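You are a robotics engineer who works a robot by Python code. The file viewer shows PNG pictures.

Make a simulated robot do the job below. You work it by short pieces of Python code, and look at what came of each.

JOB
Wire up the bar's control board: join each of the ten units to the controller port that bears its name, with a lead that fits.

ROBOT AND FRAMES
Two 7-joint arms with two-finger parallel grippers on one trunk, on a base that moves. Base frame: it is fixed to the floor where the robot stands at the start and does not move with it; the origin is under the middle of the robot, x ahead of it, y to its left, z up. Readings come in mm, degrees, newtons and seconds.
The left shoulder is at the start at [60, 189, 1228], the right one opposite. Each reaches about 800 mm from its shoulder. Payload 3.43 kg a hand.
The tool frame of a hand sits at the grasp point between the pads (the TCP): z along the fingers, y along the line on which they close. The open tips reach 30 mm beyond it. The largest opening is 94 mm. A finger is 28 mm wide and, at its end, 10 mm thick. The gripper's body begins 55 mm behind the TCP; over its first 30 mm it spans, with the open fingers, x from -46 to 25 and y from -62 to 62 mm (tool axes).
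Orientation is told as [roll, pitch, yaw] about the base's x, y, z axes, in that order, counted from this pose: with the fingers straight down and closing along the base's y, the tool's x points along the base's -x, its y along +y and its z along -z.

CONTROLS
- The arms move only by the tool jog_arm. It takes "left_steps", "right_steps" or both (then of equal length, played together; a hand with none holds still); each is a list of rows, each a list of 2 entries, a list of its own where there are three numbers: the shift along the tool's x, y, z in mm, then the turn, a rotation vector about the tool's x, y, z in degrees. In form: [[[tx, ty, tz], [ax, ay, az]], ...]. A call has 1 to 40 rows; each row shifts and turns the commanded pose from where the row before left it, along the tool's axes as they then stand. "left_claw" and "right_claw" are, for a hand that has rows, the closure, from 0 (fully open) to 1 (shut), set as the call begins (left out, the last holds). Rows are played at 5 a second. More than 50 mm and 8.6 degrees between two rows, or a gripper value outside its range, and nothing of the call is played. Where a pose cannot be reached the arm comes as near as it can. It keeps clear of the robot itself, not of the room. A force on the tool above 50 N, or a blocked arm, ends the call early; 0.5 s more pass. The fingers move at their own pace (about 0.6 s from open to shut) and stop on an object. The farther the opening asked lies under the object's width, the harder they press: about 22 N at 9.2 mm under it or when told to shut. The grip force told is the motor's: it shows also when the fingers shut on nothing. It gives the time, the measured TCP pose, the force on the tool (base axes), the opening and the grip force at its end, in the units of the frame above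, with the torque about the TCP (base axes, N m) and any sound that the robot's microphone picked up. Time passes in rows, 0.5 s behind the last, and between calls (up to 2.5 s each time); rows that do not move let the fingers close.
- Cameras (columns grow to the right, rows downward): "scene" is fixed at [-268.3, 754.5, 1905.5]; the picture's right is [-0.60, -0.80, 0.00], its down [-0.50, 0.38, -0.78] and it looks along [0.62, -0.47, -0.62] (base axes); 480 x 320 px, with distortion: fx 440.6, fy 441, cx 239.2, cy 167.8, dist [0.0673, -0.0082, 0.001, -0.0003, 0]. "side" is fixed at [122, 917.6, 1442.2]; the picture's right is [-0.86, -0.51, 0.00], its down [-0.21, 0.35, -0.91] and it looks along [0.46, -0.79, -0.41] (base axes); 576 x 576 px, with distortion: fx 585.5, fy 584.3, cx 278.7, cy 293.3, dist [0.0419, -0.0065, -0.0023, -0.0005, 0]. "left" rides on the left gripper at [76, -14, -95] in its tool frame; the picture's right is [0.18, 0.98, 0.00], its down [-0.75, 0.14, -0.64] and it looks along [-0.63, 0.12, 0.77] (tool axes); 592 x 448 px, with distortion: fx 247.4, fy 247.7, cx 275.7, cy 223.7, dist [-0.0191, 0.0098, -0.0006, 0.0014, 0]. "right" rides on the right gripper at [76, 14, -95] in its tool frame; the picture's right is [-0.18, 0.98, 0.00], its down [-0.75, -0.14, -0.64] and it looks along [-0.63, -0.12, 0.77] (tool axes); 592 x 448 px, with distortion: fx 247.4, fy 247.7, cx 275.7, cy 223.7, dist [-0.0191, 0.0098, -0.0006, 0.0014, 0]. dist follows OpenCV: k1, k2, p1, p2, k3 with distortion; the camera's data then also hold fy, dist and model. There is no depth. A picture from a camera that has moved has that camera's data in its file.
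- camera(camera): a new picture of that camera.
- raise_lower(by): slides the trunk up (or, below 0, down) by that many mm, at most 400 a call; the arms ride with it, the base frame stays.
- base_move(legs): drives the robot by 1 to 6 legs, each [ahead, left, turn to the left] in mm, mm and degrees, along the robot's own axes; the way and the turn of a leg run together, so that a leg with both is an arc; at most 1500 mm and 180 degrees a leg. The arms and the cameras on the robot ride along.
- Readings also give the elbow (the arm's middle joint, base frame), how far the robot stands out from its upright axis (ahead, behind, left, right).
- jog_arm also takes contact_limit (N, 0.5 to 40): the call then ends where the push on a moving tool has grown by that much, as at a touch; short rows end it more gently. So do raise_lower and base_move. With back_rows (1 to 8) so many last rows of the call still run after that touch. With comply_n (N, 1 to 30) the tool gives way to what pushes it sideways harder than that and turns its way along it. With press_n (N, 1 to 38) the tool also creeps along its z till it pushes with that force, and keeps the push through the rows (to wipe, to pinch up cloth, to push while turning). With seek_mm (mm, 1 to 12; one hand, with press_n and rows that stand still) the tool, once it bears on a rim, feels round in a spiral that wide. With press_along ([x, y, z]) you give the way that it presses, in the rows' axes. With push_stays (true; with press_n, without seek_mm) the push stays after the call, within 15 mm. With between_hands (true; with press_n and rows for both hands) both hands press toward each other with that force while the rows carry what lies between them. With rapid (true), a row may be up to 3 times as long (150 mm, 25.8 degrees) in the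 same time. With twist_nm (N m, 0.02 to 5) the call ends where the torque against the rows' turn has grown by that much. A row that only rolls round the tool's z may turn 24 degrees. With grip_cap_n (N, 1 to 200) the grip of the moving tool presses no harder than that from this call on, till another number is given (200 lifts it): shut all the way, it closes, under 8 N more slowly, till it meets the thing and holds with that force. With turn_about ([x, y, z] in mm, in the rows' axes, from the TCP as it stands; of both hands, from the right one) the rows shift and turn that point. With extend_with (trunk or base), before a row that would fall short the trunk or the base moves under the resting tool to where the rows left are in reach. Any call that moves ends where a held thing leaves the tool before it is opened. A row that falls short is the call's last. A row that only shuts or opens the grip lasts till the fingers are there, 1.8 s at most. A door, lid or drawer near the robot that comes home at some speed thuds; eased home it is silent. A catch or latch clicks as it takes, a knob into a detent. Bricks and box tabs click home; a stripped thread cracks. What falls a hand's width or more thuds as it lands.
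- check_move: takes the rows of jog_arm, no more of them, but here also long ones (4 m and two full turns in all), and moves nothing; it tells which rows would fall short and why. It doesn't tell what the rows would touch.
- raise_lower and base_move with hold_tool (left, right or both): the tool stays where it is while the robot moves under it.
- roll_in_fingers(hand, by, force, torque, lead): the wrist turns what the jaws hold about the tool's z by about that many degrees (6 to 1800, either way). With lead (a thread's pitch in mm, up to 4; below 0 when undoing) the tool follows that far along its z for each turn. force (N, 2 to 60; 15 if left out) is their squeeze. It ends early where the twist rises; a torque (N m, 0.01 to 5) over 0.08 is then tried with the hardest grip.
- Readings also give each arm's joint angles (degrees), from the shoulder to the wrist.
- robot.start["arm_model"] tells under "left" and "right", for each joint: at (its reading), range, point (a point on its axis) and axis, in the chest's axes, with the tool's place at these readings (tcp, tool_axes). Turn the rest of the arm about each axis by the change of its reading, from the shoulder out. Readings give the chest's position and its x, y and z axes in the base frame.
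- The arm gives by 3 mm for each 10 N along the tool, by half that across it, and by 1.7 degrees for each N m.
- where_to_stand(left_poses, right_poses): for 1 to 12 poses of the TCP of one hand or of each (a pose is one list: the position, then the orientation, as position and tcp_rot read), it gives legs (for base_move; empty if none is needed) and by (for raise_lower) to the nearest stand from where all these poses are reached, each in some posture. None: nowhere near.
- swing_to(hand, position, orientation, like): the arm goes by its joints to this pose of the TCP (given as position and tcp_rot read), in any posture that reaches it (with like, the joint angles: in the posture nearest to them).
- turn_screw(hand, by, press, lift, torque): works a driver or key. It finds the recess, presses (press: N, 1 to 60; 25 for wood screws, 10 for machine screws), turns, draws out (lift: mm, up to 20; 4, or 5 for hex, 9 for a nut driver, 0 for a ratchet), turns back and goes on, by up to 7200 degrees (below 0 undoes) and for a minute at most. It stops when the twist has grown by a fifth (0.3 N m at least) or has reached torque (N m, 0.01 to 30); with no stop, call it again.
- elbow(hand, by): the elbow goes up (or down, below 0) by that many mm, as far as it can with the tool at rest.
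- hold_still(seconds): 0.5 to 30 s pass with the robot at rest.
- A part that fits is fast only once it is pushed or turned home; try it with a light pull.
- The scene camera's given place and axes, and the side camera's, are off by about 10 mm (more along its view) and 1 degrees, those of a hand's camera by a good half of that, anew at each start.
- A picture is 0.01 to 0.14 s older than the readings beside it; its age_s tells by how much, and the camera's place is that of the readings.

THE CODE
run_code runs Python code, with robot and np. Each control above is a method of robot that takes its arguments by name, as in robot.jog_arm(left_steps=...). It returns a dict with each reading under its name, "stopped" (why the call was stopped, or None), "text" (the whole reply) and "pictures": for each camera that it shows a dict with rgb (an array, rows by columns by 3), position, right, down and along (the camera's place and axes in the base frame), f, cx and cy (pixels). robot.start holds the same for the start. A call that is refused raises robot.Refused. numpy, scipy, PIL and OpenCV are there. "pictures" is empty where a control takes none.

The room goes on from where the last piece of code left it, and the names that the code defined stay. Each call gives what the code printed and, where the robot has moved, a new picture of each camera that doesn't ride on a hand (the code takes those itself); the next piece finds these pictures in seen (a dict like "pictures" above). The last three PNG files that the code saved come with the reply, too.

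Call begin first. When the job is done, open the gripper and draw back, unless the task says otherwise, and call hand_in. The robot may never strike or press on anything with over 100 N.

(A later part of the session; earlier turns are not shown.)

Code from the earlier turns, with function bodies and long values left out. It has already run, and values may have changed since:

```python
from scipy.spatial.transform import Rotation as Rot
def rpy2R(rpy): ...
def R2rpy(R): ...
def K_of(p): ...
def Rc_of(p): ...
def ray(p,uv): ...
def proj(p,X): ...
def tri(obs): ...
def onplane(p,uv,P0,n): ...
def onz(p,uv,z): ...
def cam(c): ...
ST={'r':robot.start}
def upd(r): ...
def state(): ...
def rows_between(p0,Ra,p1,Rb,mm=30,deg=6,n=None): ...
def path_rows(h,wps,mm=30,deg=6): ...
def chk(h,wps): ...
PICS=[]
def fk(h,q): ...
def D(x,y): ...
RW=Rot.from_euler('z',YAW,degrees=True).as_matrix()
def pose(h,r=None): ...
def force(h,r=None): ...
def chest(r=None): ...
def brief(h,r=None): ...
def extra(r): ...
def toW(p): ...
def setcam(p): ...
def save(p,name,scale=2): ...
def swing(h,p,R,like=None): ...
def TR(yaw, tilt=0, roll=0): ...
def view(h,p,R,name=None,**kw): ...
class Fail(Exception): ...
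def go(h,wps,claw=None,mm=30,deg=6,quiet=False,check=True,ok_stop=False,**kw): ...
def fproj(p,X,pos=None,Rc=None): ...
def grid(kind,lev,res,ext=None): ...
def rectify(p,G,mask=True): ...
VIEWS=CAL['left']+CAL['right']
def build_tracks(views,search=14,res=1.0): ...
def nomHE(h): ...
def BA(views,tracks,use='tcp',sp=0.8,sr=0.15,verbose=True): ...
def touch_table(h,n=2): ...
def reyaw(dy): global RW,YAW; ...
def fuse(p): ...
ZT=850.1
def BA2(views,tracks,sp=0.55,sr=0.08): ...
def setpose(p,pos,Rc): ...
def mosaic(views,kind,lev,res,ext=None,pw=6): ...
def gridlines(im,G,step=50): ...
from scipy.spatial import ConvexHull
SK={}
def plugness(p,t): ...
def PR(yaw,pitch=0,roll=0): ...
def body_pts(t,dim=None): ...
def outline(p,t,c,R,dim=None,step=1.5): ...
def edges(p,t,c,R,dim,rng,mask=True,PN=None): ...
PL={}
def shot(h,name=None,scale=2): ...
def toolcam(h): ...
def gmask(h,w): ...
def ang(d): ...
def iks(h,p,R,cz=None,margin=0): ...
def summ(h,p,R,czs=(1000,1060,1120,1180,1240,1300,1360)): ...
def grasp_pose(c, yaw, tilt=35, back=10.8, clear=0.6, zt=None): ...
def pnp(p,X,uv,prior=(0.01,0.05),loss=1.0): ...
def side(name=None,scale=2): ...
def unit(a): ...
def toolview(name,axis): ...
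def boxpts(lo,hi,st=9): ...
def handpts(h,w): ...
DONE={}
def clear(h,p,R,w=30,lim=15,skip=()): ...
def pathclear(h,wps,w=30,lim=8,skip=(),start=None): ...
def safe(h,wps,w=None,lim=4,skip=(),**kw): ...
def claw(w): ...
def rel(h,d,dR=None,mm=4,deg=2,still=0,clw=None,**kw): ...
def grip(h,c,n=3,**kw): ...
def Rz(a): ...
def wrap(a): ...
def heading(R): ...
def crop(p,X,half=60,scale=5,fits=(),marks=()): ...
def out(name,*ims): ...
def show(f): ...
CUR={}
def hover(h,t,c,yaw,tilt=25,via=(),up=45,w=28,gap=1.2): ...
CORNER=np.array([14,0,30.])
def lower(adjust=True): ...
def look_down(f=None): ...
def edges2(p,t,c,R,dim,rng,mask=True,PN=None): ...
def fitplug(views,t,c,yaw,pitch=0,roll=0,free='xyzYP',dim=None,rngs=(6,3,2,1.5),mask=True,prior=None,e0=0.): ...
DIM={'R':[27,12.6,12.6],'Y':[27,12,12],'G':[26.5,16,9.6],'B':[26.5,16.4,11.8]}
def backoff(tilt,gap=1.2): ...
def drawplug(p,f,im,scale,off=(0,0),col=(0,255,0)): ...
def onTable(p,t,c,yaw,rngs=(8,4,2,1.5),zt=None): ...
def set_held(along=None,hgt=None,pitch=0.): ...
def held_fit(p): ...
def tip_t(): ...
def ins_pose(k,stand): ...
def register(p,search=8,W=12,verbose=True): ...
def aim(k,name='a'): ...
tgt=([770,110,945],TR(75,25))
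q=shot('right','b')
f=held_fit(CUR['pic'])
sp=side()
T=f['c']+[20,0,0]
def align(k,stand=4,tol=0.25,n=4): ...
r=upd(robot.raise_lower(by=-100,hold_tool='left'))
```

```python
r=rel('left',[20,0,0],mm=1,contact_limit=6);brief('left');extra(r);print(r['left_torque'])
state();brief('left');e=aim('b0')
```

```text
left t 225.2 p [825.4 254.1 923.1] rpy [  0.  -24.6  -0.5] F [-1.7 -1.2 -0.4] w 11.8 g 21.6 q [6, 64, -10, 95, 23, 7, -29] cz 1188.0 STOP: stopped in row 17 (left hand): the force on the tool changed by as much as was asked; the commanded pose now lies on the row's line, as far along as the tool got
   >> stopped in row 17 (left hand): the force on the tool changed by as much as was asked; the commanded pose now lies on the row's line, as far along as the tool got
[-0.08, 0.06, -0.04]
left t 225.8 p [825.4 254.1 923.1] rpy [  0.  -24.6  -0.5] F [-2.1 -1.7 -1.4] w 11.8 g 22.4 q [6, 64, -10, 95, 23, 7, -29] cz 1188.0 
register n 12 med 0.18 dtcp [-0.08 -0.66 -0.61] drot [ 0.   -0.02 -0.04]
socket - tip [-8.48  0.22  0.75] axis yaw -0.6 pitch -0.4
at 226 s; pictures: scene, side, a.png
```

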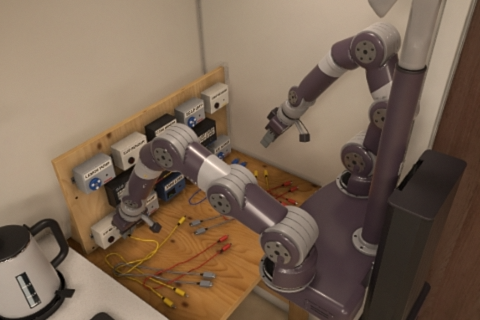

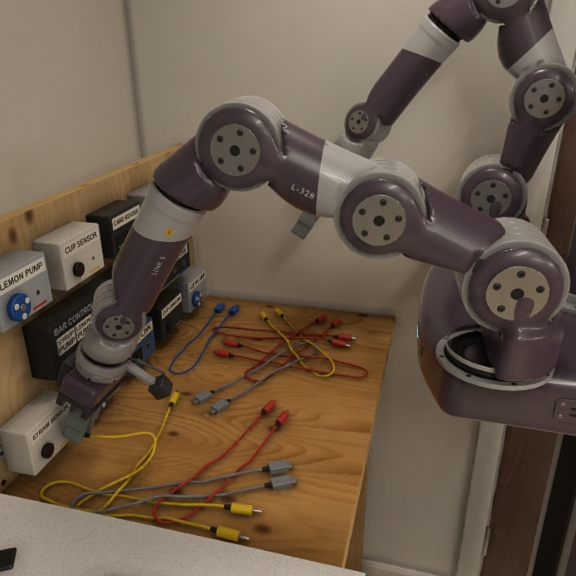

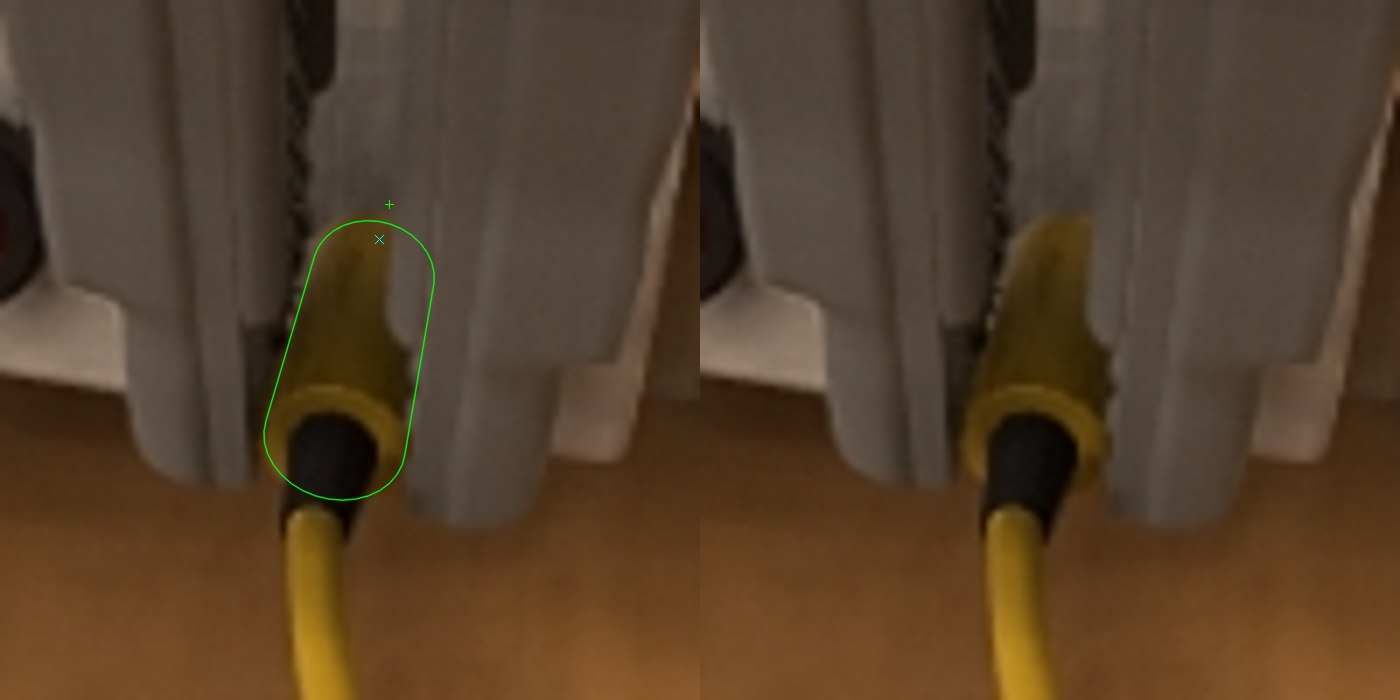

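```python
def depth(k):
    h=CUR['h'];p=shot(h);register(p,verbose=False);CUR['pic']=p;return p['tp']+p['tR']@tip_t()-SK[k]
for i in range(14):
    r=rel('left',[1.0,0,0],still=3);F=force('left');print(i,F.round(1),r['left_torque'],depth('b0').round(2),r['left_width']);extra(r)
    if F[0]<-17: break
e=aim('b0')
```

```text
0 [-0.1 -2.  -2.9] [-0.08, 0.13, -0.08] [ 8.69 -0.21 -0.73] 11.8
   >> left_mean force: [-0.61, -3.03, -2.55] | right_mean force: [0.0, 0.38, -0.06]
1 [-2.  -4.2 -2.4] [-0.14, 0.14, -0.16] [ 8.69 -0.21 -0.74] 11.8
   >> left_mean force: [-2.07, -4.05, -2.24] | right_mean force: [0.08, -0.17, -0.2]
2 [-6.7 -3.   0.5] [-0.12, 0.14, -0.11] [ 8.72 -0.19 -0.76] 11.8
   >> left_mean force: [-5.36, -4.17, 0.09] | right_mean force: [-0.17, -0.1, -0.27]
3 [-7.4 -3.  -1. ] [-0.15, 0.19, -0.15] [ 8.83 -0.13 -0.72] 11.8
   >> left_mean force: [-6.08, -5.67, -1.12] | right_mean force: [0.16, -0.02, 0.12]
4 [-7.7 -3.  -1. ] [-0.14, 0.22, -0.11] [ 9.01 -0.13 -0.73] 11.8
   >> left_mean force: [-6.93, -4.66, -1.23] | right_mean force: [-0.22, -0.3, -0.27]
5 [-8.7 -0.9 -1.2] [-0.14, 0.27, -0.06] [ 9.19 -0.13 -0.68] 11.8
   >> left_mean force: [-7.99, -3.64, -0.96] | right_mean force: [0.22, 0.12, -0.42]
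6 [-9.3 -2.1 -1.1] [-0.09, 0.25, -0.03] [ 9.82 -0.17 -0.74] 11.8
   >> left_mean force: [-9.96, -3.98, -0.32] | right_mean force: [-0.43, 0.17, 0.31]
7 [-11.5  -0.9   0.5] [-0.13, 0.29, 0.0] [ 9.95 -0.16 -0.72] 11.8
   >> left_mean force: [-10.44, -3.87, -0.47] | right_mean force: [0.12, -0.02, 0.44]
8 [-12.    0.1   0.5] [-0.06, 0.29, 0.01] [10.22 -0.2  -0.71] 11.8
   >> left_mean force: [-11.43, -3.0, -0.1] | right_mean force: [-0.06, 0.16, -0.08]
9 [-8.2 -0.5 -0.2] [-0.06, 0.2, 0.03] [12.87 -0.11 -0.65] 11.8
   >> left_mean force: [-8.9, -2.68, -0.18] | right_mean force: [-0.06, -0.11, 0.2] | heard: snap
10 [-8.6 -0.8  0.4] [-0.11, 0.24, -0.05] [14.05 -0.07 -0.64] 11.8
   >> left_mean force: [-8.85, -3.12, 0.38] | right_mean force: [0.28, 0.28, 0.07]
11 [-9.2 -1.2 -0.2] [-0.08, 0.24, -0.03] [14.05 -0.09 -0.64] 11.8
   >> left_mean force: [-8.27, -3.61, 0.26] | right_mean force: [-0.03, -0.42, 0.21]
12 [-10.8  -1.3   0.3] [-0.08, 0.25, -0.02] [14.01 -0.1  -0.64] 11.8
   >> left_mean force: [-10.64, -4.16, 0.39] | right_mean force: [0.51, -0.17, 0.0]
13 [-13.3  -1.    0.2] [-0.13, 0.39, 0.01] [14.04 -0.08 -0.65] 11.8
   >> left_mean force: [-12.99, -4.58, 0.49] | right_mean force: [0.06, 0.13, -0.22]
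register n 13 med 0.13 dtcp [ 0.28 -0.48 -0.26] drot [-0.03 -0.05 -0.02]
socket - tip [-14.04   0.07   0.65] axis yaw -0.1 pitch -0.7
at 238 s; pictures: scene, side, a.png
```

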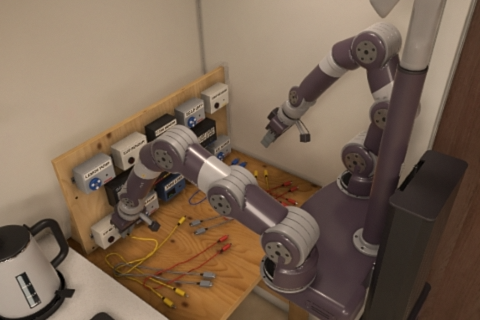

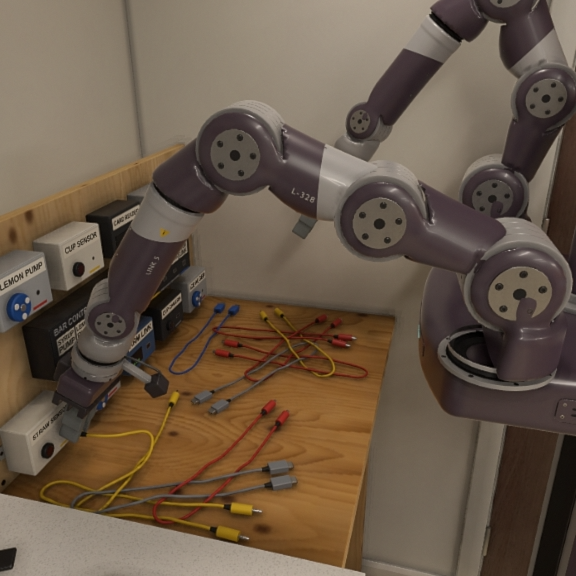

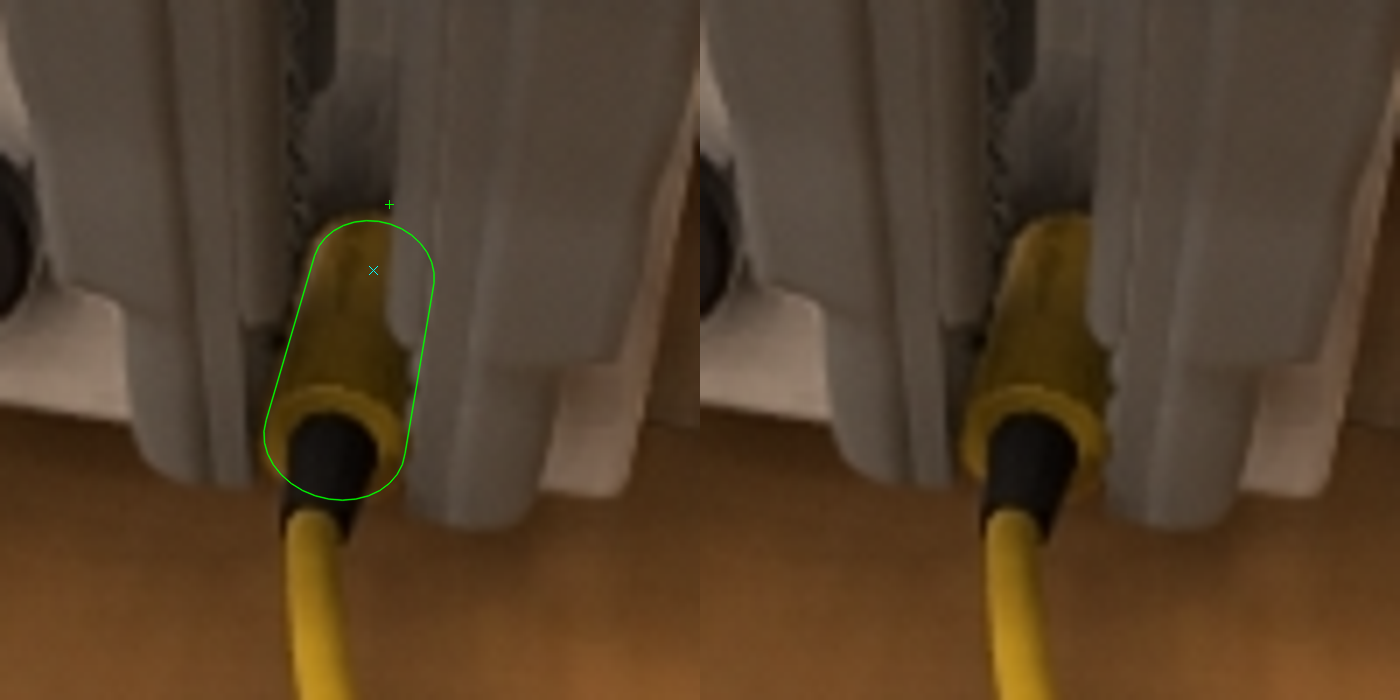

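```python
def mforce(h,r=None):
    r=r or ST['r'];return RW.T@np.array(r.get(h+'_mean force',r[h+'_force']),float)
for i in range(12):
    r=rel('left',[-2.0 if mforce('left')[0]<-4 else -1,0,0],still=3);F=mforce('left');print(i,F.round(1),depth('b0').round(2))
    if F[0]>2.0: break
```

```text
0 [-11.6  -1.    0.3] [14.03 -0.12 -0.6 ]
1 [-6.2 -1.6 -0.4] [14.03 -0.1  -0.6 ]
2 [-3.5 -2.  -1.1] [14.07 -0.08 -0.55]
3 [-1.8 -1.6 -2.3] [14.13 -0.1  -0.56]
4 [ 0.3 -1.5 -3.4] [13.97 -0.13 -0.5 ]
5 [ 1.6 -1.5 -3.2] [14.   -0.13 -0.5 ]
6 [ 3.9 -1.6 -3.2] [13.98 -0.11 -0.48]
at 245 s; pictures: scene, side
```

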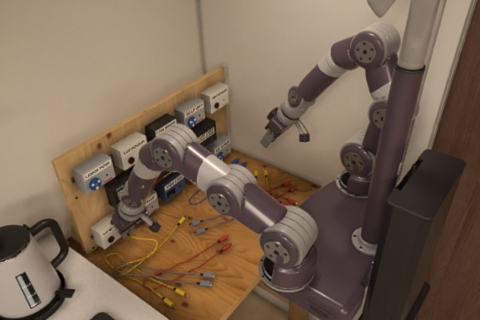

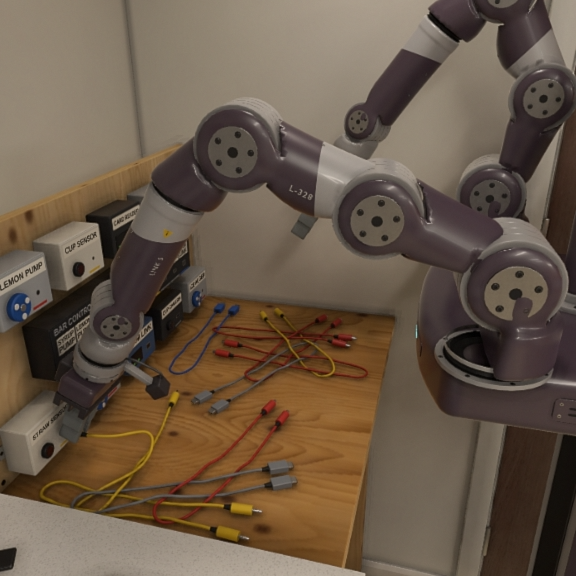

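```python
def release(k,w=None,up=45):
    h=CUR['h'];w=w or DIM[CUR['t']][1]+10
    grip(h,claw(w),5);brief(h)
    r=rel(h,[-8,0,16],mm=3,contact_limit=4)
    if not r['stopped']: r=rel(h,[-30,0,up-16],mm=6,contact_limit=4)
    brief(h);extra(r);DONE[k]=CUR.get('name');state();return verify(k,h)
def verify(k,h,name='a'):
    p=shot(h);register(p);t=CUR['t'];c=SK[k]-[DIM[t][0]/2,0,0]
    f0=dict(t=t,c=c,yaw=0,pitch=0,roll=0,dim=DIM[t]);f=fitplug([p],t,c,0,free='x',rngs=(3,2,1.5))
    print('seat gap',None if f is None else round(c[0]-f['c'][0],1));out(name,crop(p,c,50,7,[f0]),crop(p,c,50,7));save(p,'b');return p
CUR['name']='YB1';rel('left',[1.5,0,0]);p=release('b0')
```

```text
left t 246.9 p [829.2 254.5 922.9] rpy [ -0.4 -24.7  -0.2] F [-0.3  0.1  0.6] w 21.7 g 0.0 q [6, 64, -10, 94, 23, 8, -28] cz 1187.8 
left t 250.7 p [789.8 254.2 968.4] rpy [ -0.1 -25.   -0.4] F [-0.1 -0.2 -0.6] w 21.7 g 0.1 q [7, 52, -7, 106, 34, 6, -40] cz 1189.3 
register n 26 med 0.13 dtcp [ 0.04 -0.56 -0.04] drot [-0.04 -0.07 -0.02]
seat gap 1.7
at 251 s; pictures: scene, side, a.png, b.png
```

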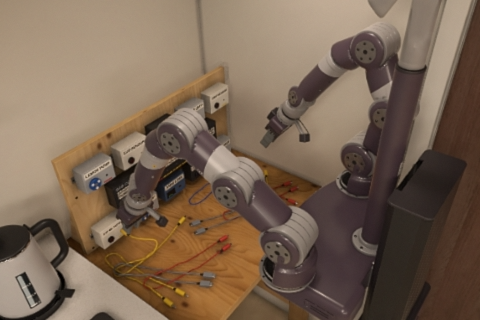

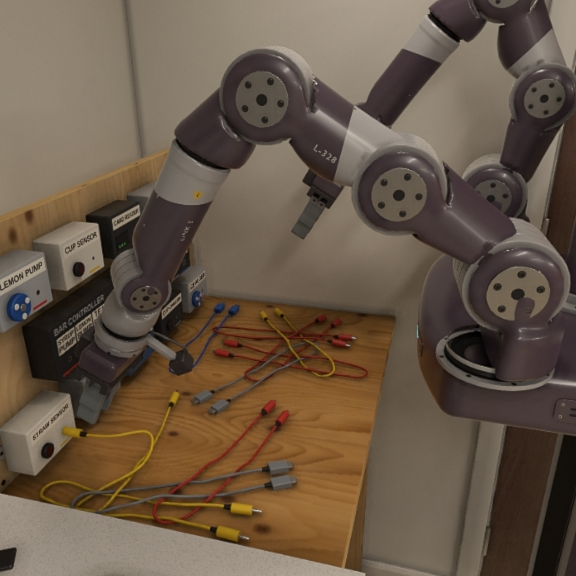

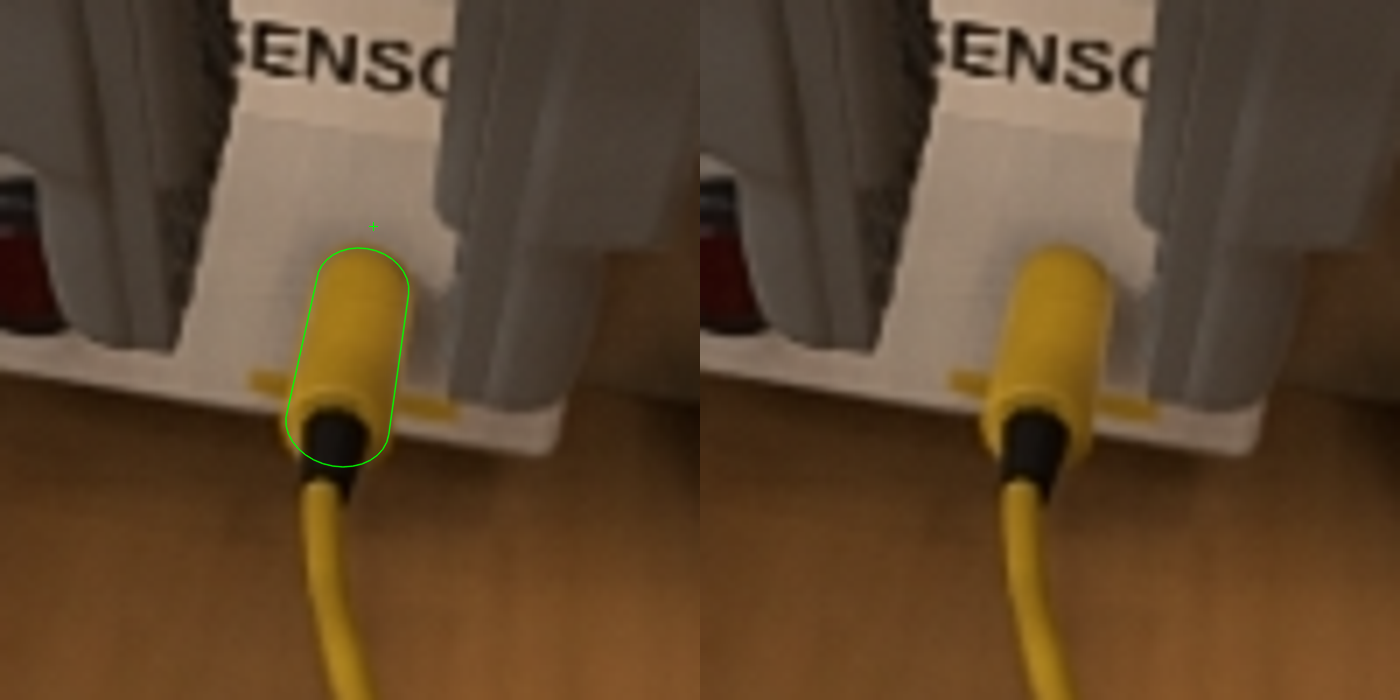

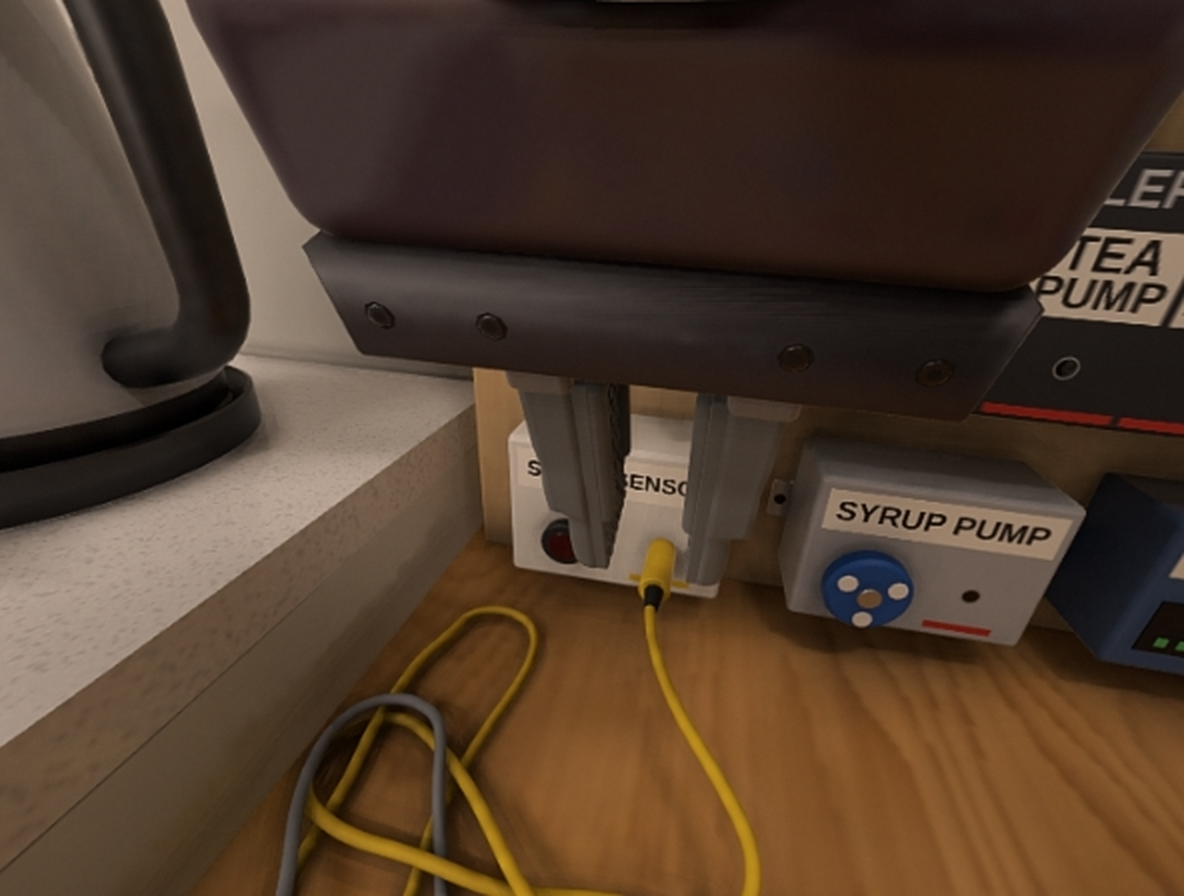

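```python
DIM['Y']=[28,12.4,12.4];DIM['R']=[27.5,12.8,12.8]
p=dict(PICS[43]);print(register(p),(p['tp']+p['tR']@CORNER)[2]-ZT)
PARK={'left':[610,250,-80],'right':[610,-170,-80]}
def park(h,via=()):
    P=np.array(PARK[h],float);P[2]+=chest()[0][2]
    safe(h,list(via)+[(P,TR(0,5))],contact_limit=None) if False else safe(h,list(via)+[(P,TR(0,5))])
park('left',[([740,250,1030],TR(0,20))])
r=upd(robot.raise_lower(by=40));extra(r)
f=PL['BL2']
hover('right','B',f['c'],-91.5,25,via=[([700,-200,1060],TR(-30,18)),([765,-240,970],TR(-80,24))],w=30)
```

```text
register n 5 med 0.14 dtcp [-0.38 -1.04 -0.12] drot [ 0.09 -0.03 -0.01]
True -0.7546302332148116
left t 253.6 p [ 613.1  251.1 1111.4] rpy [ 0.  -4.9  0. ] F [ 0.   0.  -0.4] w 21.7 g 0.0 q [8, 19, -12, 129, 1, 38, -9] cz 1188.7 
clear [(1.1, 'finger', 'table'), (12.9, 'housing', 'discb4')]
right t 259.4 p [ 787.6 -259.8  929.6] rpy [ -0.2 -24.9 -91.4] F [-1.3 -0.7  0. ] w 29.8 g 0.1 q [0, 58, 32, 44, -33, 51, 113] cz 1230.1 
c [ 784.6 -272.4  856. ] yaw -91.8 pitch 0.0 rms 0.53 n [(82, 0.89)]
at 260 s; pictures: scene, side, a.png, b.png
```

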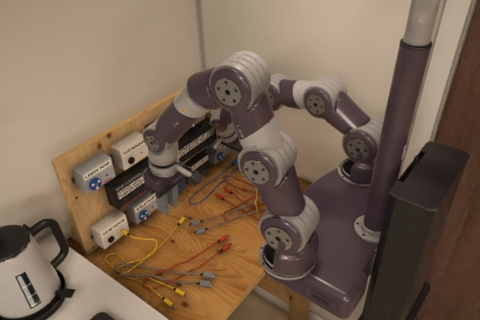

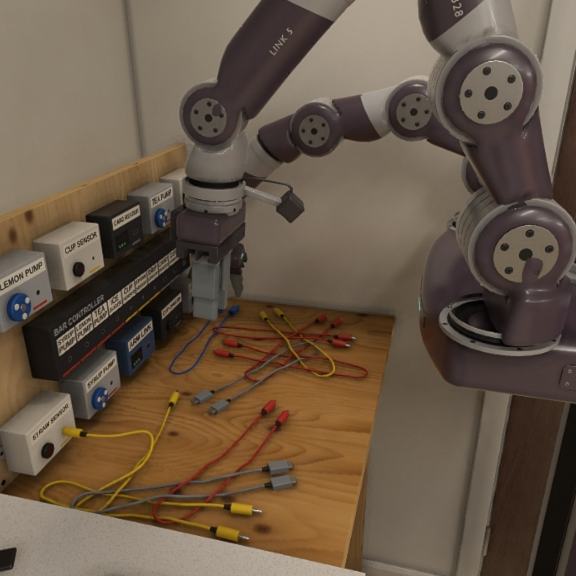

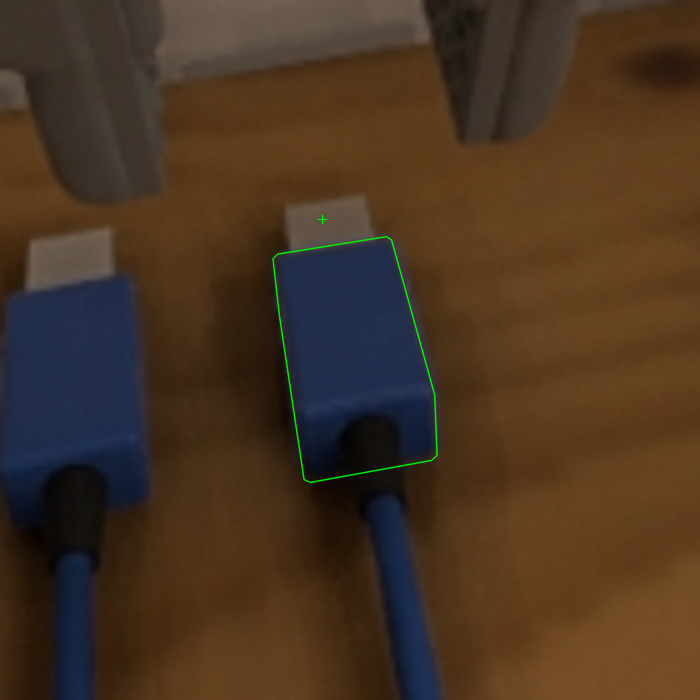

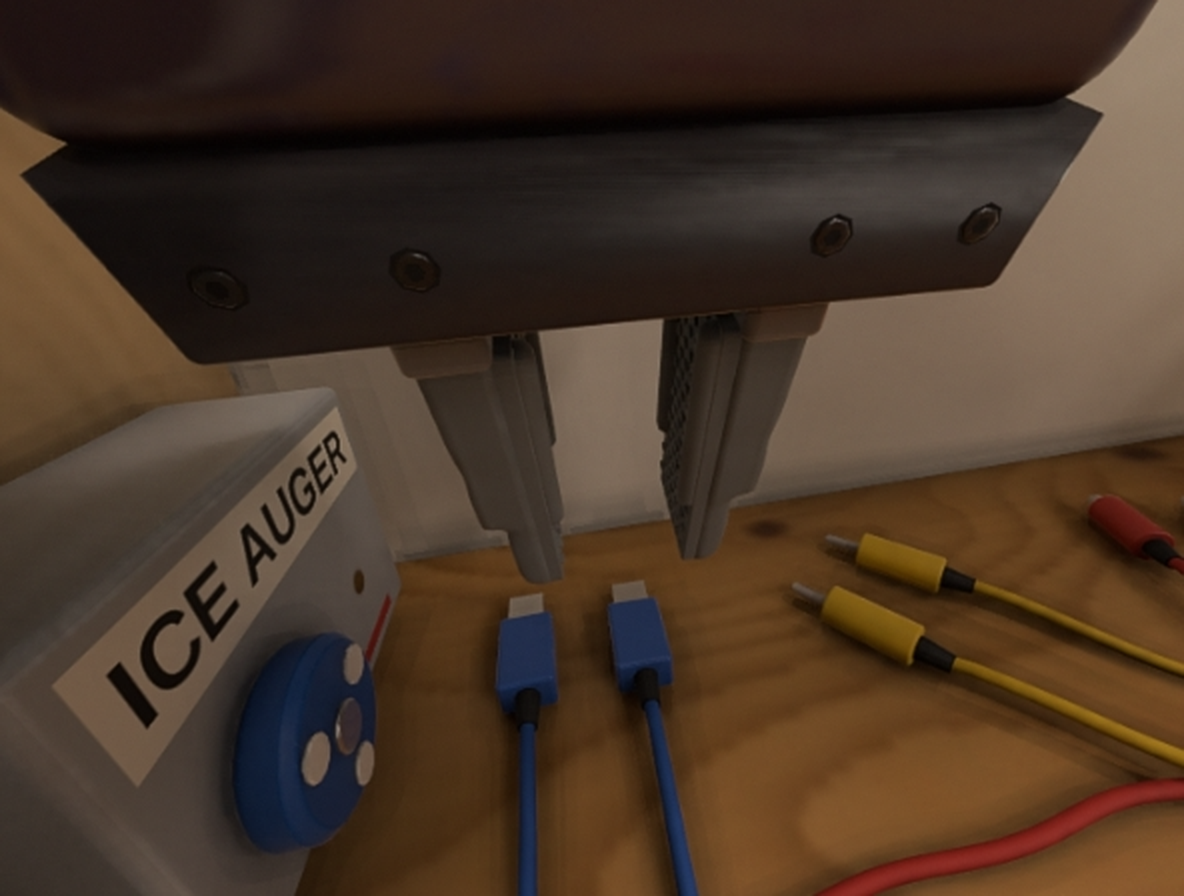

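```python
HB={'left':0.9,'right':0.7}
def look_down(f=None):
    h,t,tilt,gap=[CUR[k] for k in('h','t','tilt','gap')];f=f or CUR['f']
    p=shot(h);k=p['tp']+p['tR']@CORNER;print('corner z %.1f'%(k[2]-ZT))
    zt=k[2]+HB[h] if abs(k[2]+HB[h]-ZT)<1.7 else ZT
    if zt==ZT: print('NOT ON THE TABLE?')
    f2=onTable(p,t,f['c'],f['yaw'],rngs=(4,2,1.5),zt=zt);print(show(f2));f=f2 or f
    Q=Rz(heading(p['tR']));e=Q.T@(f['c']-k);print('plug middle from corner: along %.1f (want %.1f) side %.1f up %.1f yaw diff %.1f'%(e[0],backoff(tilt,gap),e[1],e[2],wrap(f['yaw']-heading(p['tR']))))
    CUR.update(f=f,pic=p,e=e);out('a',crop(p,f['c'],50,7,[f2]),crop(p,f['c'],50,7));return e
grip('right',claw(26),4);CUR['name']='BL2'
e=lower();p=dict(CUR['pic']);print(register(p),(p['tp']+p['tR']@CORNER)[2]-ZT)
```

```text
16 up c [ 784.1 -272.3  856. ] yaw -91.4 pitch 0.0 rms 0.43 n [(83, 0.79)]
right t 266.5 p [ 783.3 -258.5  882.9] rpy [  0.3 -25.  -92.2] F [-0.3 -0.8  0. ] w 26.1 g 0.1 q [0, 64, 32, 41, -34, 49, 116] cz 1230.1 STOP: stopped in row 10 (right hand): the force on the tool changed by as much as was asked; the commanded pose now lies on the row's line, as far along as the tool got
corner z -0.6
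c [ 784.4 -273.9  856.1] yaw -90.2 pitch 0.0 rms 0.77 n [(84, 0.86)]
plug middle from corner: along 14.6 (want 13.1) side 1.0 up 6.6 yaw diff 1.9
register: only 2
False -0.6486248542001931
at 267 s; pictures: scene, side, a.png
```

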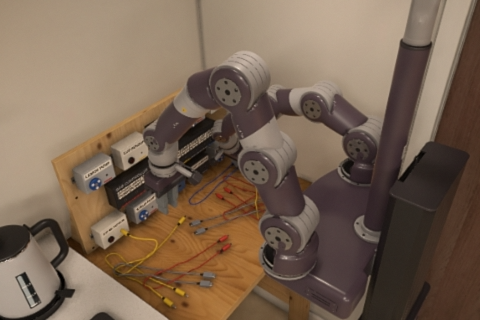

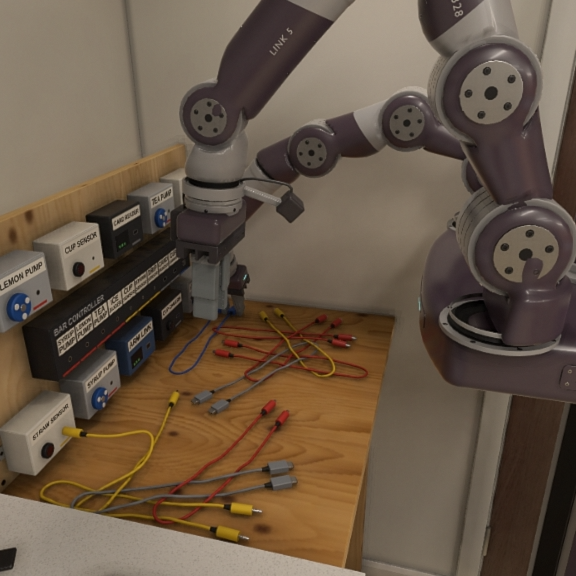

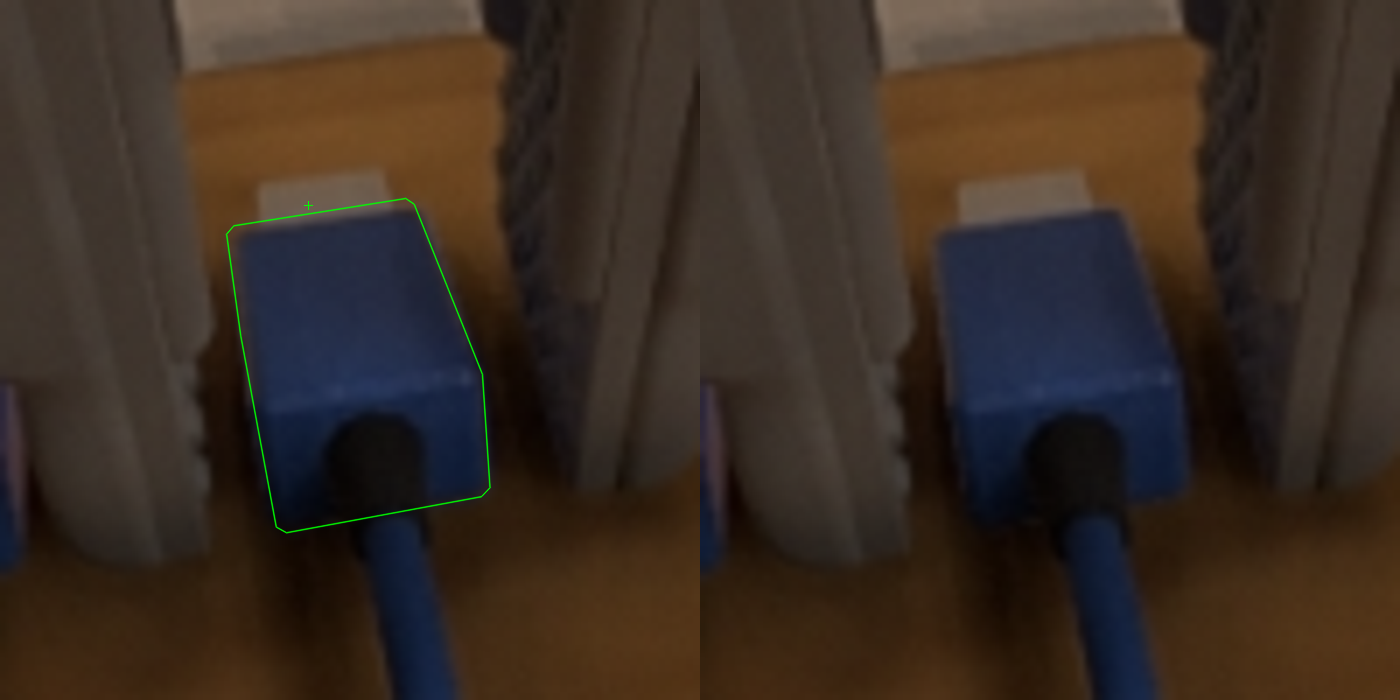

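```python
_dirs=np.array([[np.cos(a)*np.cos(b),np.sin(a)*np.cos(b),np.sin(b)] for a in np.radians([0,30,60,90]) for b in np.radians([0,30,60])]+[[0,0,1]])
ER={'R':0.9,'Y':0.9,'G':1.4,'B':1.4}
def body_pts(t,dim=None):
    L,w,h=dim if dim is not None else DIM[t];r=ER[t]
    if t in'RY':
        a=np.linspace(0,2*np.pi,32,endpoint=False);c=np.c_[np.cos(a),np.sin(a)]
        return np.vstack([np.c_[np.full(32,s*(L/2-r+r*np.sin(b))),c*(w/2-r+r*np.cos(b))] for s in(1,-1) for b in np.radians([0,45,90])])
    return np.vstack([(np.array([L/2-r,w/2-r,h/2-r])+r*_dirs)*[sx,sy,sz] for sx in(1,-1) for sy in(1,-1) for sz in(1,-1)])
def outline(p,t,c,R,dim=None,step=1.5):
    P=body_pts(t,dim);uv=fproj(p,c+P@R.T)
    if not np.isfinite(uv).all() or uv.min()<-60 or uv.max()>680: return None
    hv=ConvexHull(uv).vertices;nx=np.roll(hv,-1);d=uv[nx]-uv[hv];l=np.linalg.norm(d,axis=1);cum=np.r_[0,np.cumsum(l)]
    s=np.arange(step/2,cum[-1],step);i=np.searchsorted(cum,s)-1
    if len(s)<8: return None
    return np.c_[hv[i],nx[i],(s-cum[i])/l[i]],np.c_[d[i,1],-d[i,0]]/l[i,None]
for k in['YB1','YB2','GB1','GB2','RA1','RA2','RB1','RB2','BL1','BL2']:
    t=k[0];f=PL[k];r=fitplug(VIEWS,t,f['c'],f['yaw'],free='xyzYLW'+('H' if t in'GB' else ''),rngs=(2,2,1.5))
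    print(k,r['c'],'%.1f %.1f'%(r['yaw'],r['pitch']),r['dim'],'rms %.2f'%(r['rms']),len(r['n']))
p=CUR['pic'];f=CUR['f']
for dim in([26,16,12],[27,16.5,12],[26,16,11]):
    r=fitplug([p],'B',f['c'],f['yaw'],free='xyYP',dim=dim,rngs=(2,2,1.5));print(dim,show(r))
```

```text
YB1 [802.32  73.26 856.58] -81.6 0.0 [28.4 12.1 12.4] rms 0.38 11
YB2 [765.33  83.34 856.86] -77.5 0.0 [28.12 11.92 12.4 ] rms 0.34 10
GB1 [719.22  63.76 855.21] 62.1 0.0 [27.2  16.08 10.45] rms 0.41 11
GB2 [681.22  82.35 855.43] 65.3 0.0 [27.01 16.18 10.23] rms 0.44 9
RA1 [600.69  65.38 856.32] -104.2 0.0 [28.42 12.64 12.8 ] rms 0.39 7
RA2 [570.    89.68 856.35] -100.3 0.0 [28.32 12.62 12.8 ] rms 0.45 6
RB1 [737.73 -86.96 856.84] -8.5 0.0 [27.62 12.67 12.8 ] rms 0.47 11
RB2 [ 735.23 -126.16  855.95] -6.8 0.0 [27.96 12.6  12.8 ] rms 0.40 10
BL1 [ 819.27 -275.54  855.65] -89.9 0.0 [27.64 16.8  11.92] rms 0.25 10
BL2 [ 783.69 -273.4   856.17] -93.9 0.0 [27.45 17.1  11.63] rms 0.27 10
[26, 16, 12] c [ 784.  -273.2  856.1] yaw -89.8 pitch 1.1 rms 0.56 n [(84, 0.78)]
[27, 16.5, 12] c [ 784.3 -273.4  856.1] yaw -90.4 pitch -1.3 rms 0.53 n [(84, 0.89)]
[26, 16, 11] c [ 784.  -273.1  856.1] yaw -89.8 pitch 4.6 rms 0.59 n [(84, 0.8)]
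at 267 s; pictures: none, as the robot has not moved
```

```python
DIM={'R':[28,12.7,12.7],'Y':[28,12.1,12.1],'G':[27.4,16.1,10.2],'B':[27.5,16.8,11.8]}
def backoff(tilt,gap=1.2): return 28*np.cos(np.radians(tilt))+gap-13.8
e=look_down();p0=CUR['pic'];r=fitplug([p0],'B',CUR['f']['c'],CUR['f']['yaw'],free='xyYP',rngs=(2,2,1.5));print(show(r))
def close_lift(lift=25):
    h=CUR['h'];p0=CUR['pic'];grip(h,1.0,6);brief(h)
    if abs(ST['r'][h+'_width']-DIM[CUR['t']][1])>1.6: raise Fail('width')
    rel(h,[0,0,lift],mm=3,contact_limit=4);state();brief(h);p2=shot(h);set_held(CUR['e'][0],CUR['e'][2]);CUR['ref']=p2
    f=held_fit(p2);out('a',crop(p0,p0['tp']+p0['tR']@CUR['ct'],42,7),crop(p2,f['c'],42,7,[f]),crop(p2,f['c'],42,7));save(p2,'b')
close_lift()
```

```text
corner z -0.6
c [ 784.4 -273.3  856.1] yaw -90.8 pitch 0.0 rms 0.53 n [(85, 0.9)]
plug middle from corner: along 14.0 (want 12.8) side 1.0 up 6.6 yaw diff 1.3
c [ 784.4 -273.5  856.1] yaw -91.0 pitch -2.0 rms 0.42 n [(85, 0.9)]
right t 268.6 p [ 783.7 -258.3  882.9] rpy [  0.3 -25.  -92.2] F [ 0.1 -0.2  0.1] w 16.1 g 22.3 q [0, 64, 32, 40, -34, 49, 116] cz 1230.1 
right t 271.4 p [ 783.3 -258.6  908.3] rpy [  0.3 -25.  -92.2] F [0.3 1.1 0. ] w 16.1 g 22.0 q [0, 60, 33, 43, -34, 50, 116] cz 1230.1
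at 271 s; pictures: scene, side, a.png, b.png
```

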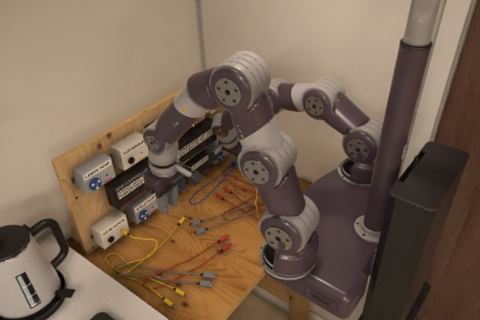

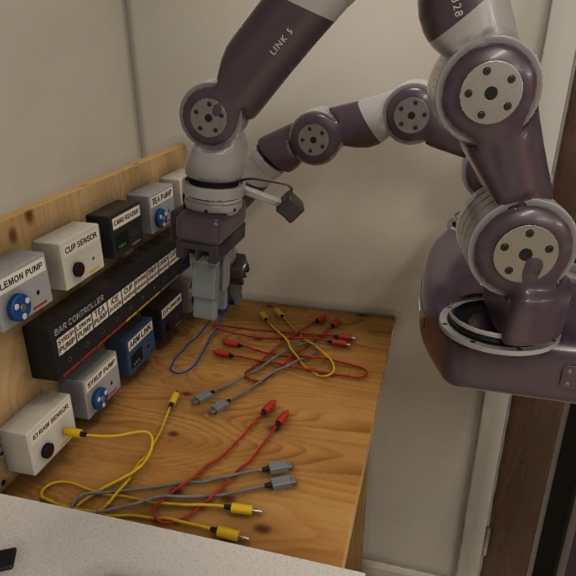

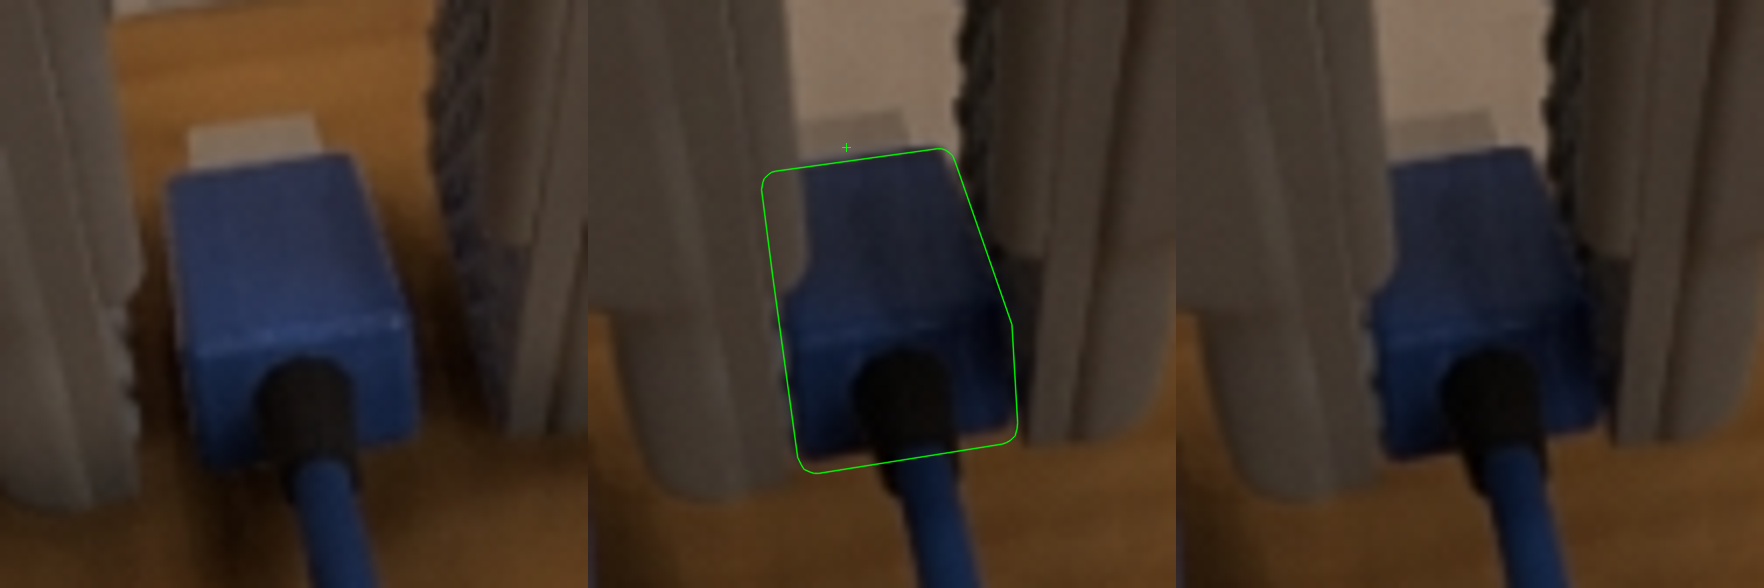

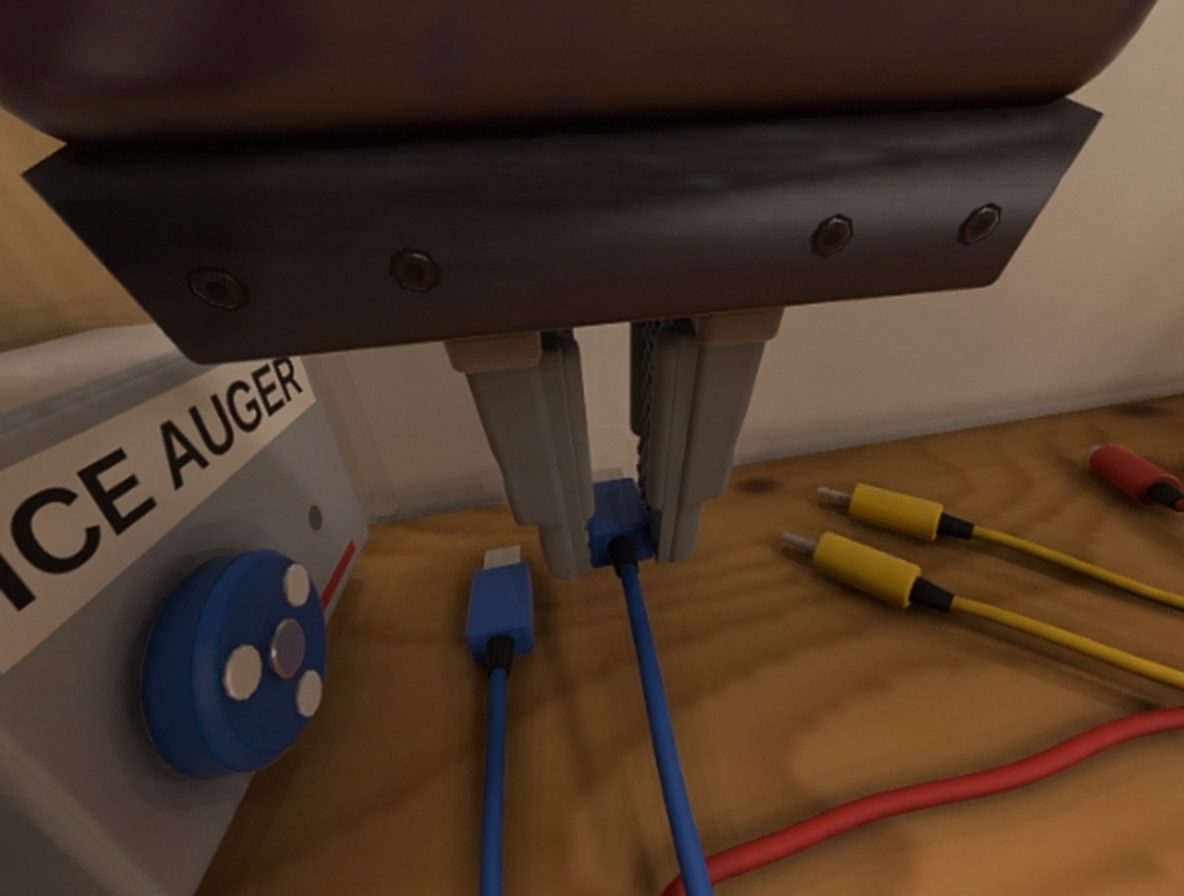

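```python
DIM['B']=[27.6,16.2,11.2]
def inhand(p,free='zP',apply=True,prior=None):
    t,tilt=CUR['t'],CUR['tilt'];R=TR(0,tilt);q=dict(p);q['tp']=-R@CORNER;q['tR']=R;setcam(q)
    c=R@(CUR['ct']-CORNER);pt=np.degrees(np.arcsin((R@CUR['Rt'])[2,0]))
    f=fitplug([q],t,c,0,pt,free=free,rngs=(2,2,1.5),prior=prior)
    if f is None: print('inhand: no fit');return None
    print('inhand',show(f),'was',c.round(2),round(pt,1))
    if apply: set_held(f['c'][0],f['c'][2],f['pitch'])
    return f
inhand(CUR['ref'],apply=False);inhand(CUR['ref'],'z')
ip,iR=ins_pose('b2',25)
safe('right',[([765,-250,945],TR(-80,25)),([745,-190,965],TR(-30,25)),([750,-60,960],TR(0,25)),(ip,iR)],contact_limit=4)
state();e=aim('b2');save(CUR['pic'],'b');inhand(CUR['pic'],apply=False)
```

```text
inhand c [14.   0.   7.4] yaw 0.0 pitch -1.1 rms 0.08 n [(86, 0.2)] was [13.98  0.    6.6 ] 0.0
inhand c [14.   0.   7.4] yaw 0.0 pitch 0.0 rms 0.27 n [(86, 0.19)] was [13.98  0.    6.6 ] 0.0
right t 284.5 p [793.3  -9.  922.7] rpy [  0.  -25.1   0.2] F [ 0.  -0.7 -0.1] w 16.1 g 22.7 q [-21, 51, 30, 68, -50, 11, 68] cz 1230.9 
register n 28 med 0.12 dtcp [-0.81 -0.14  0.7 ] drot [-0.12 -0.01  0.02]
socket - tip [25.43 -0.98 -0.32] axis yaw 0.3 pitch 0.1
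inhand c [14.   0.   7.5] yaw 0.0 pitch -1.4 rms 0.09 n [(87, 0.16)] was [13.98  0.    7.36] 0.0
at 285 s; pictures: scene, side, a.png, b.png
```

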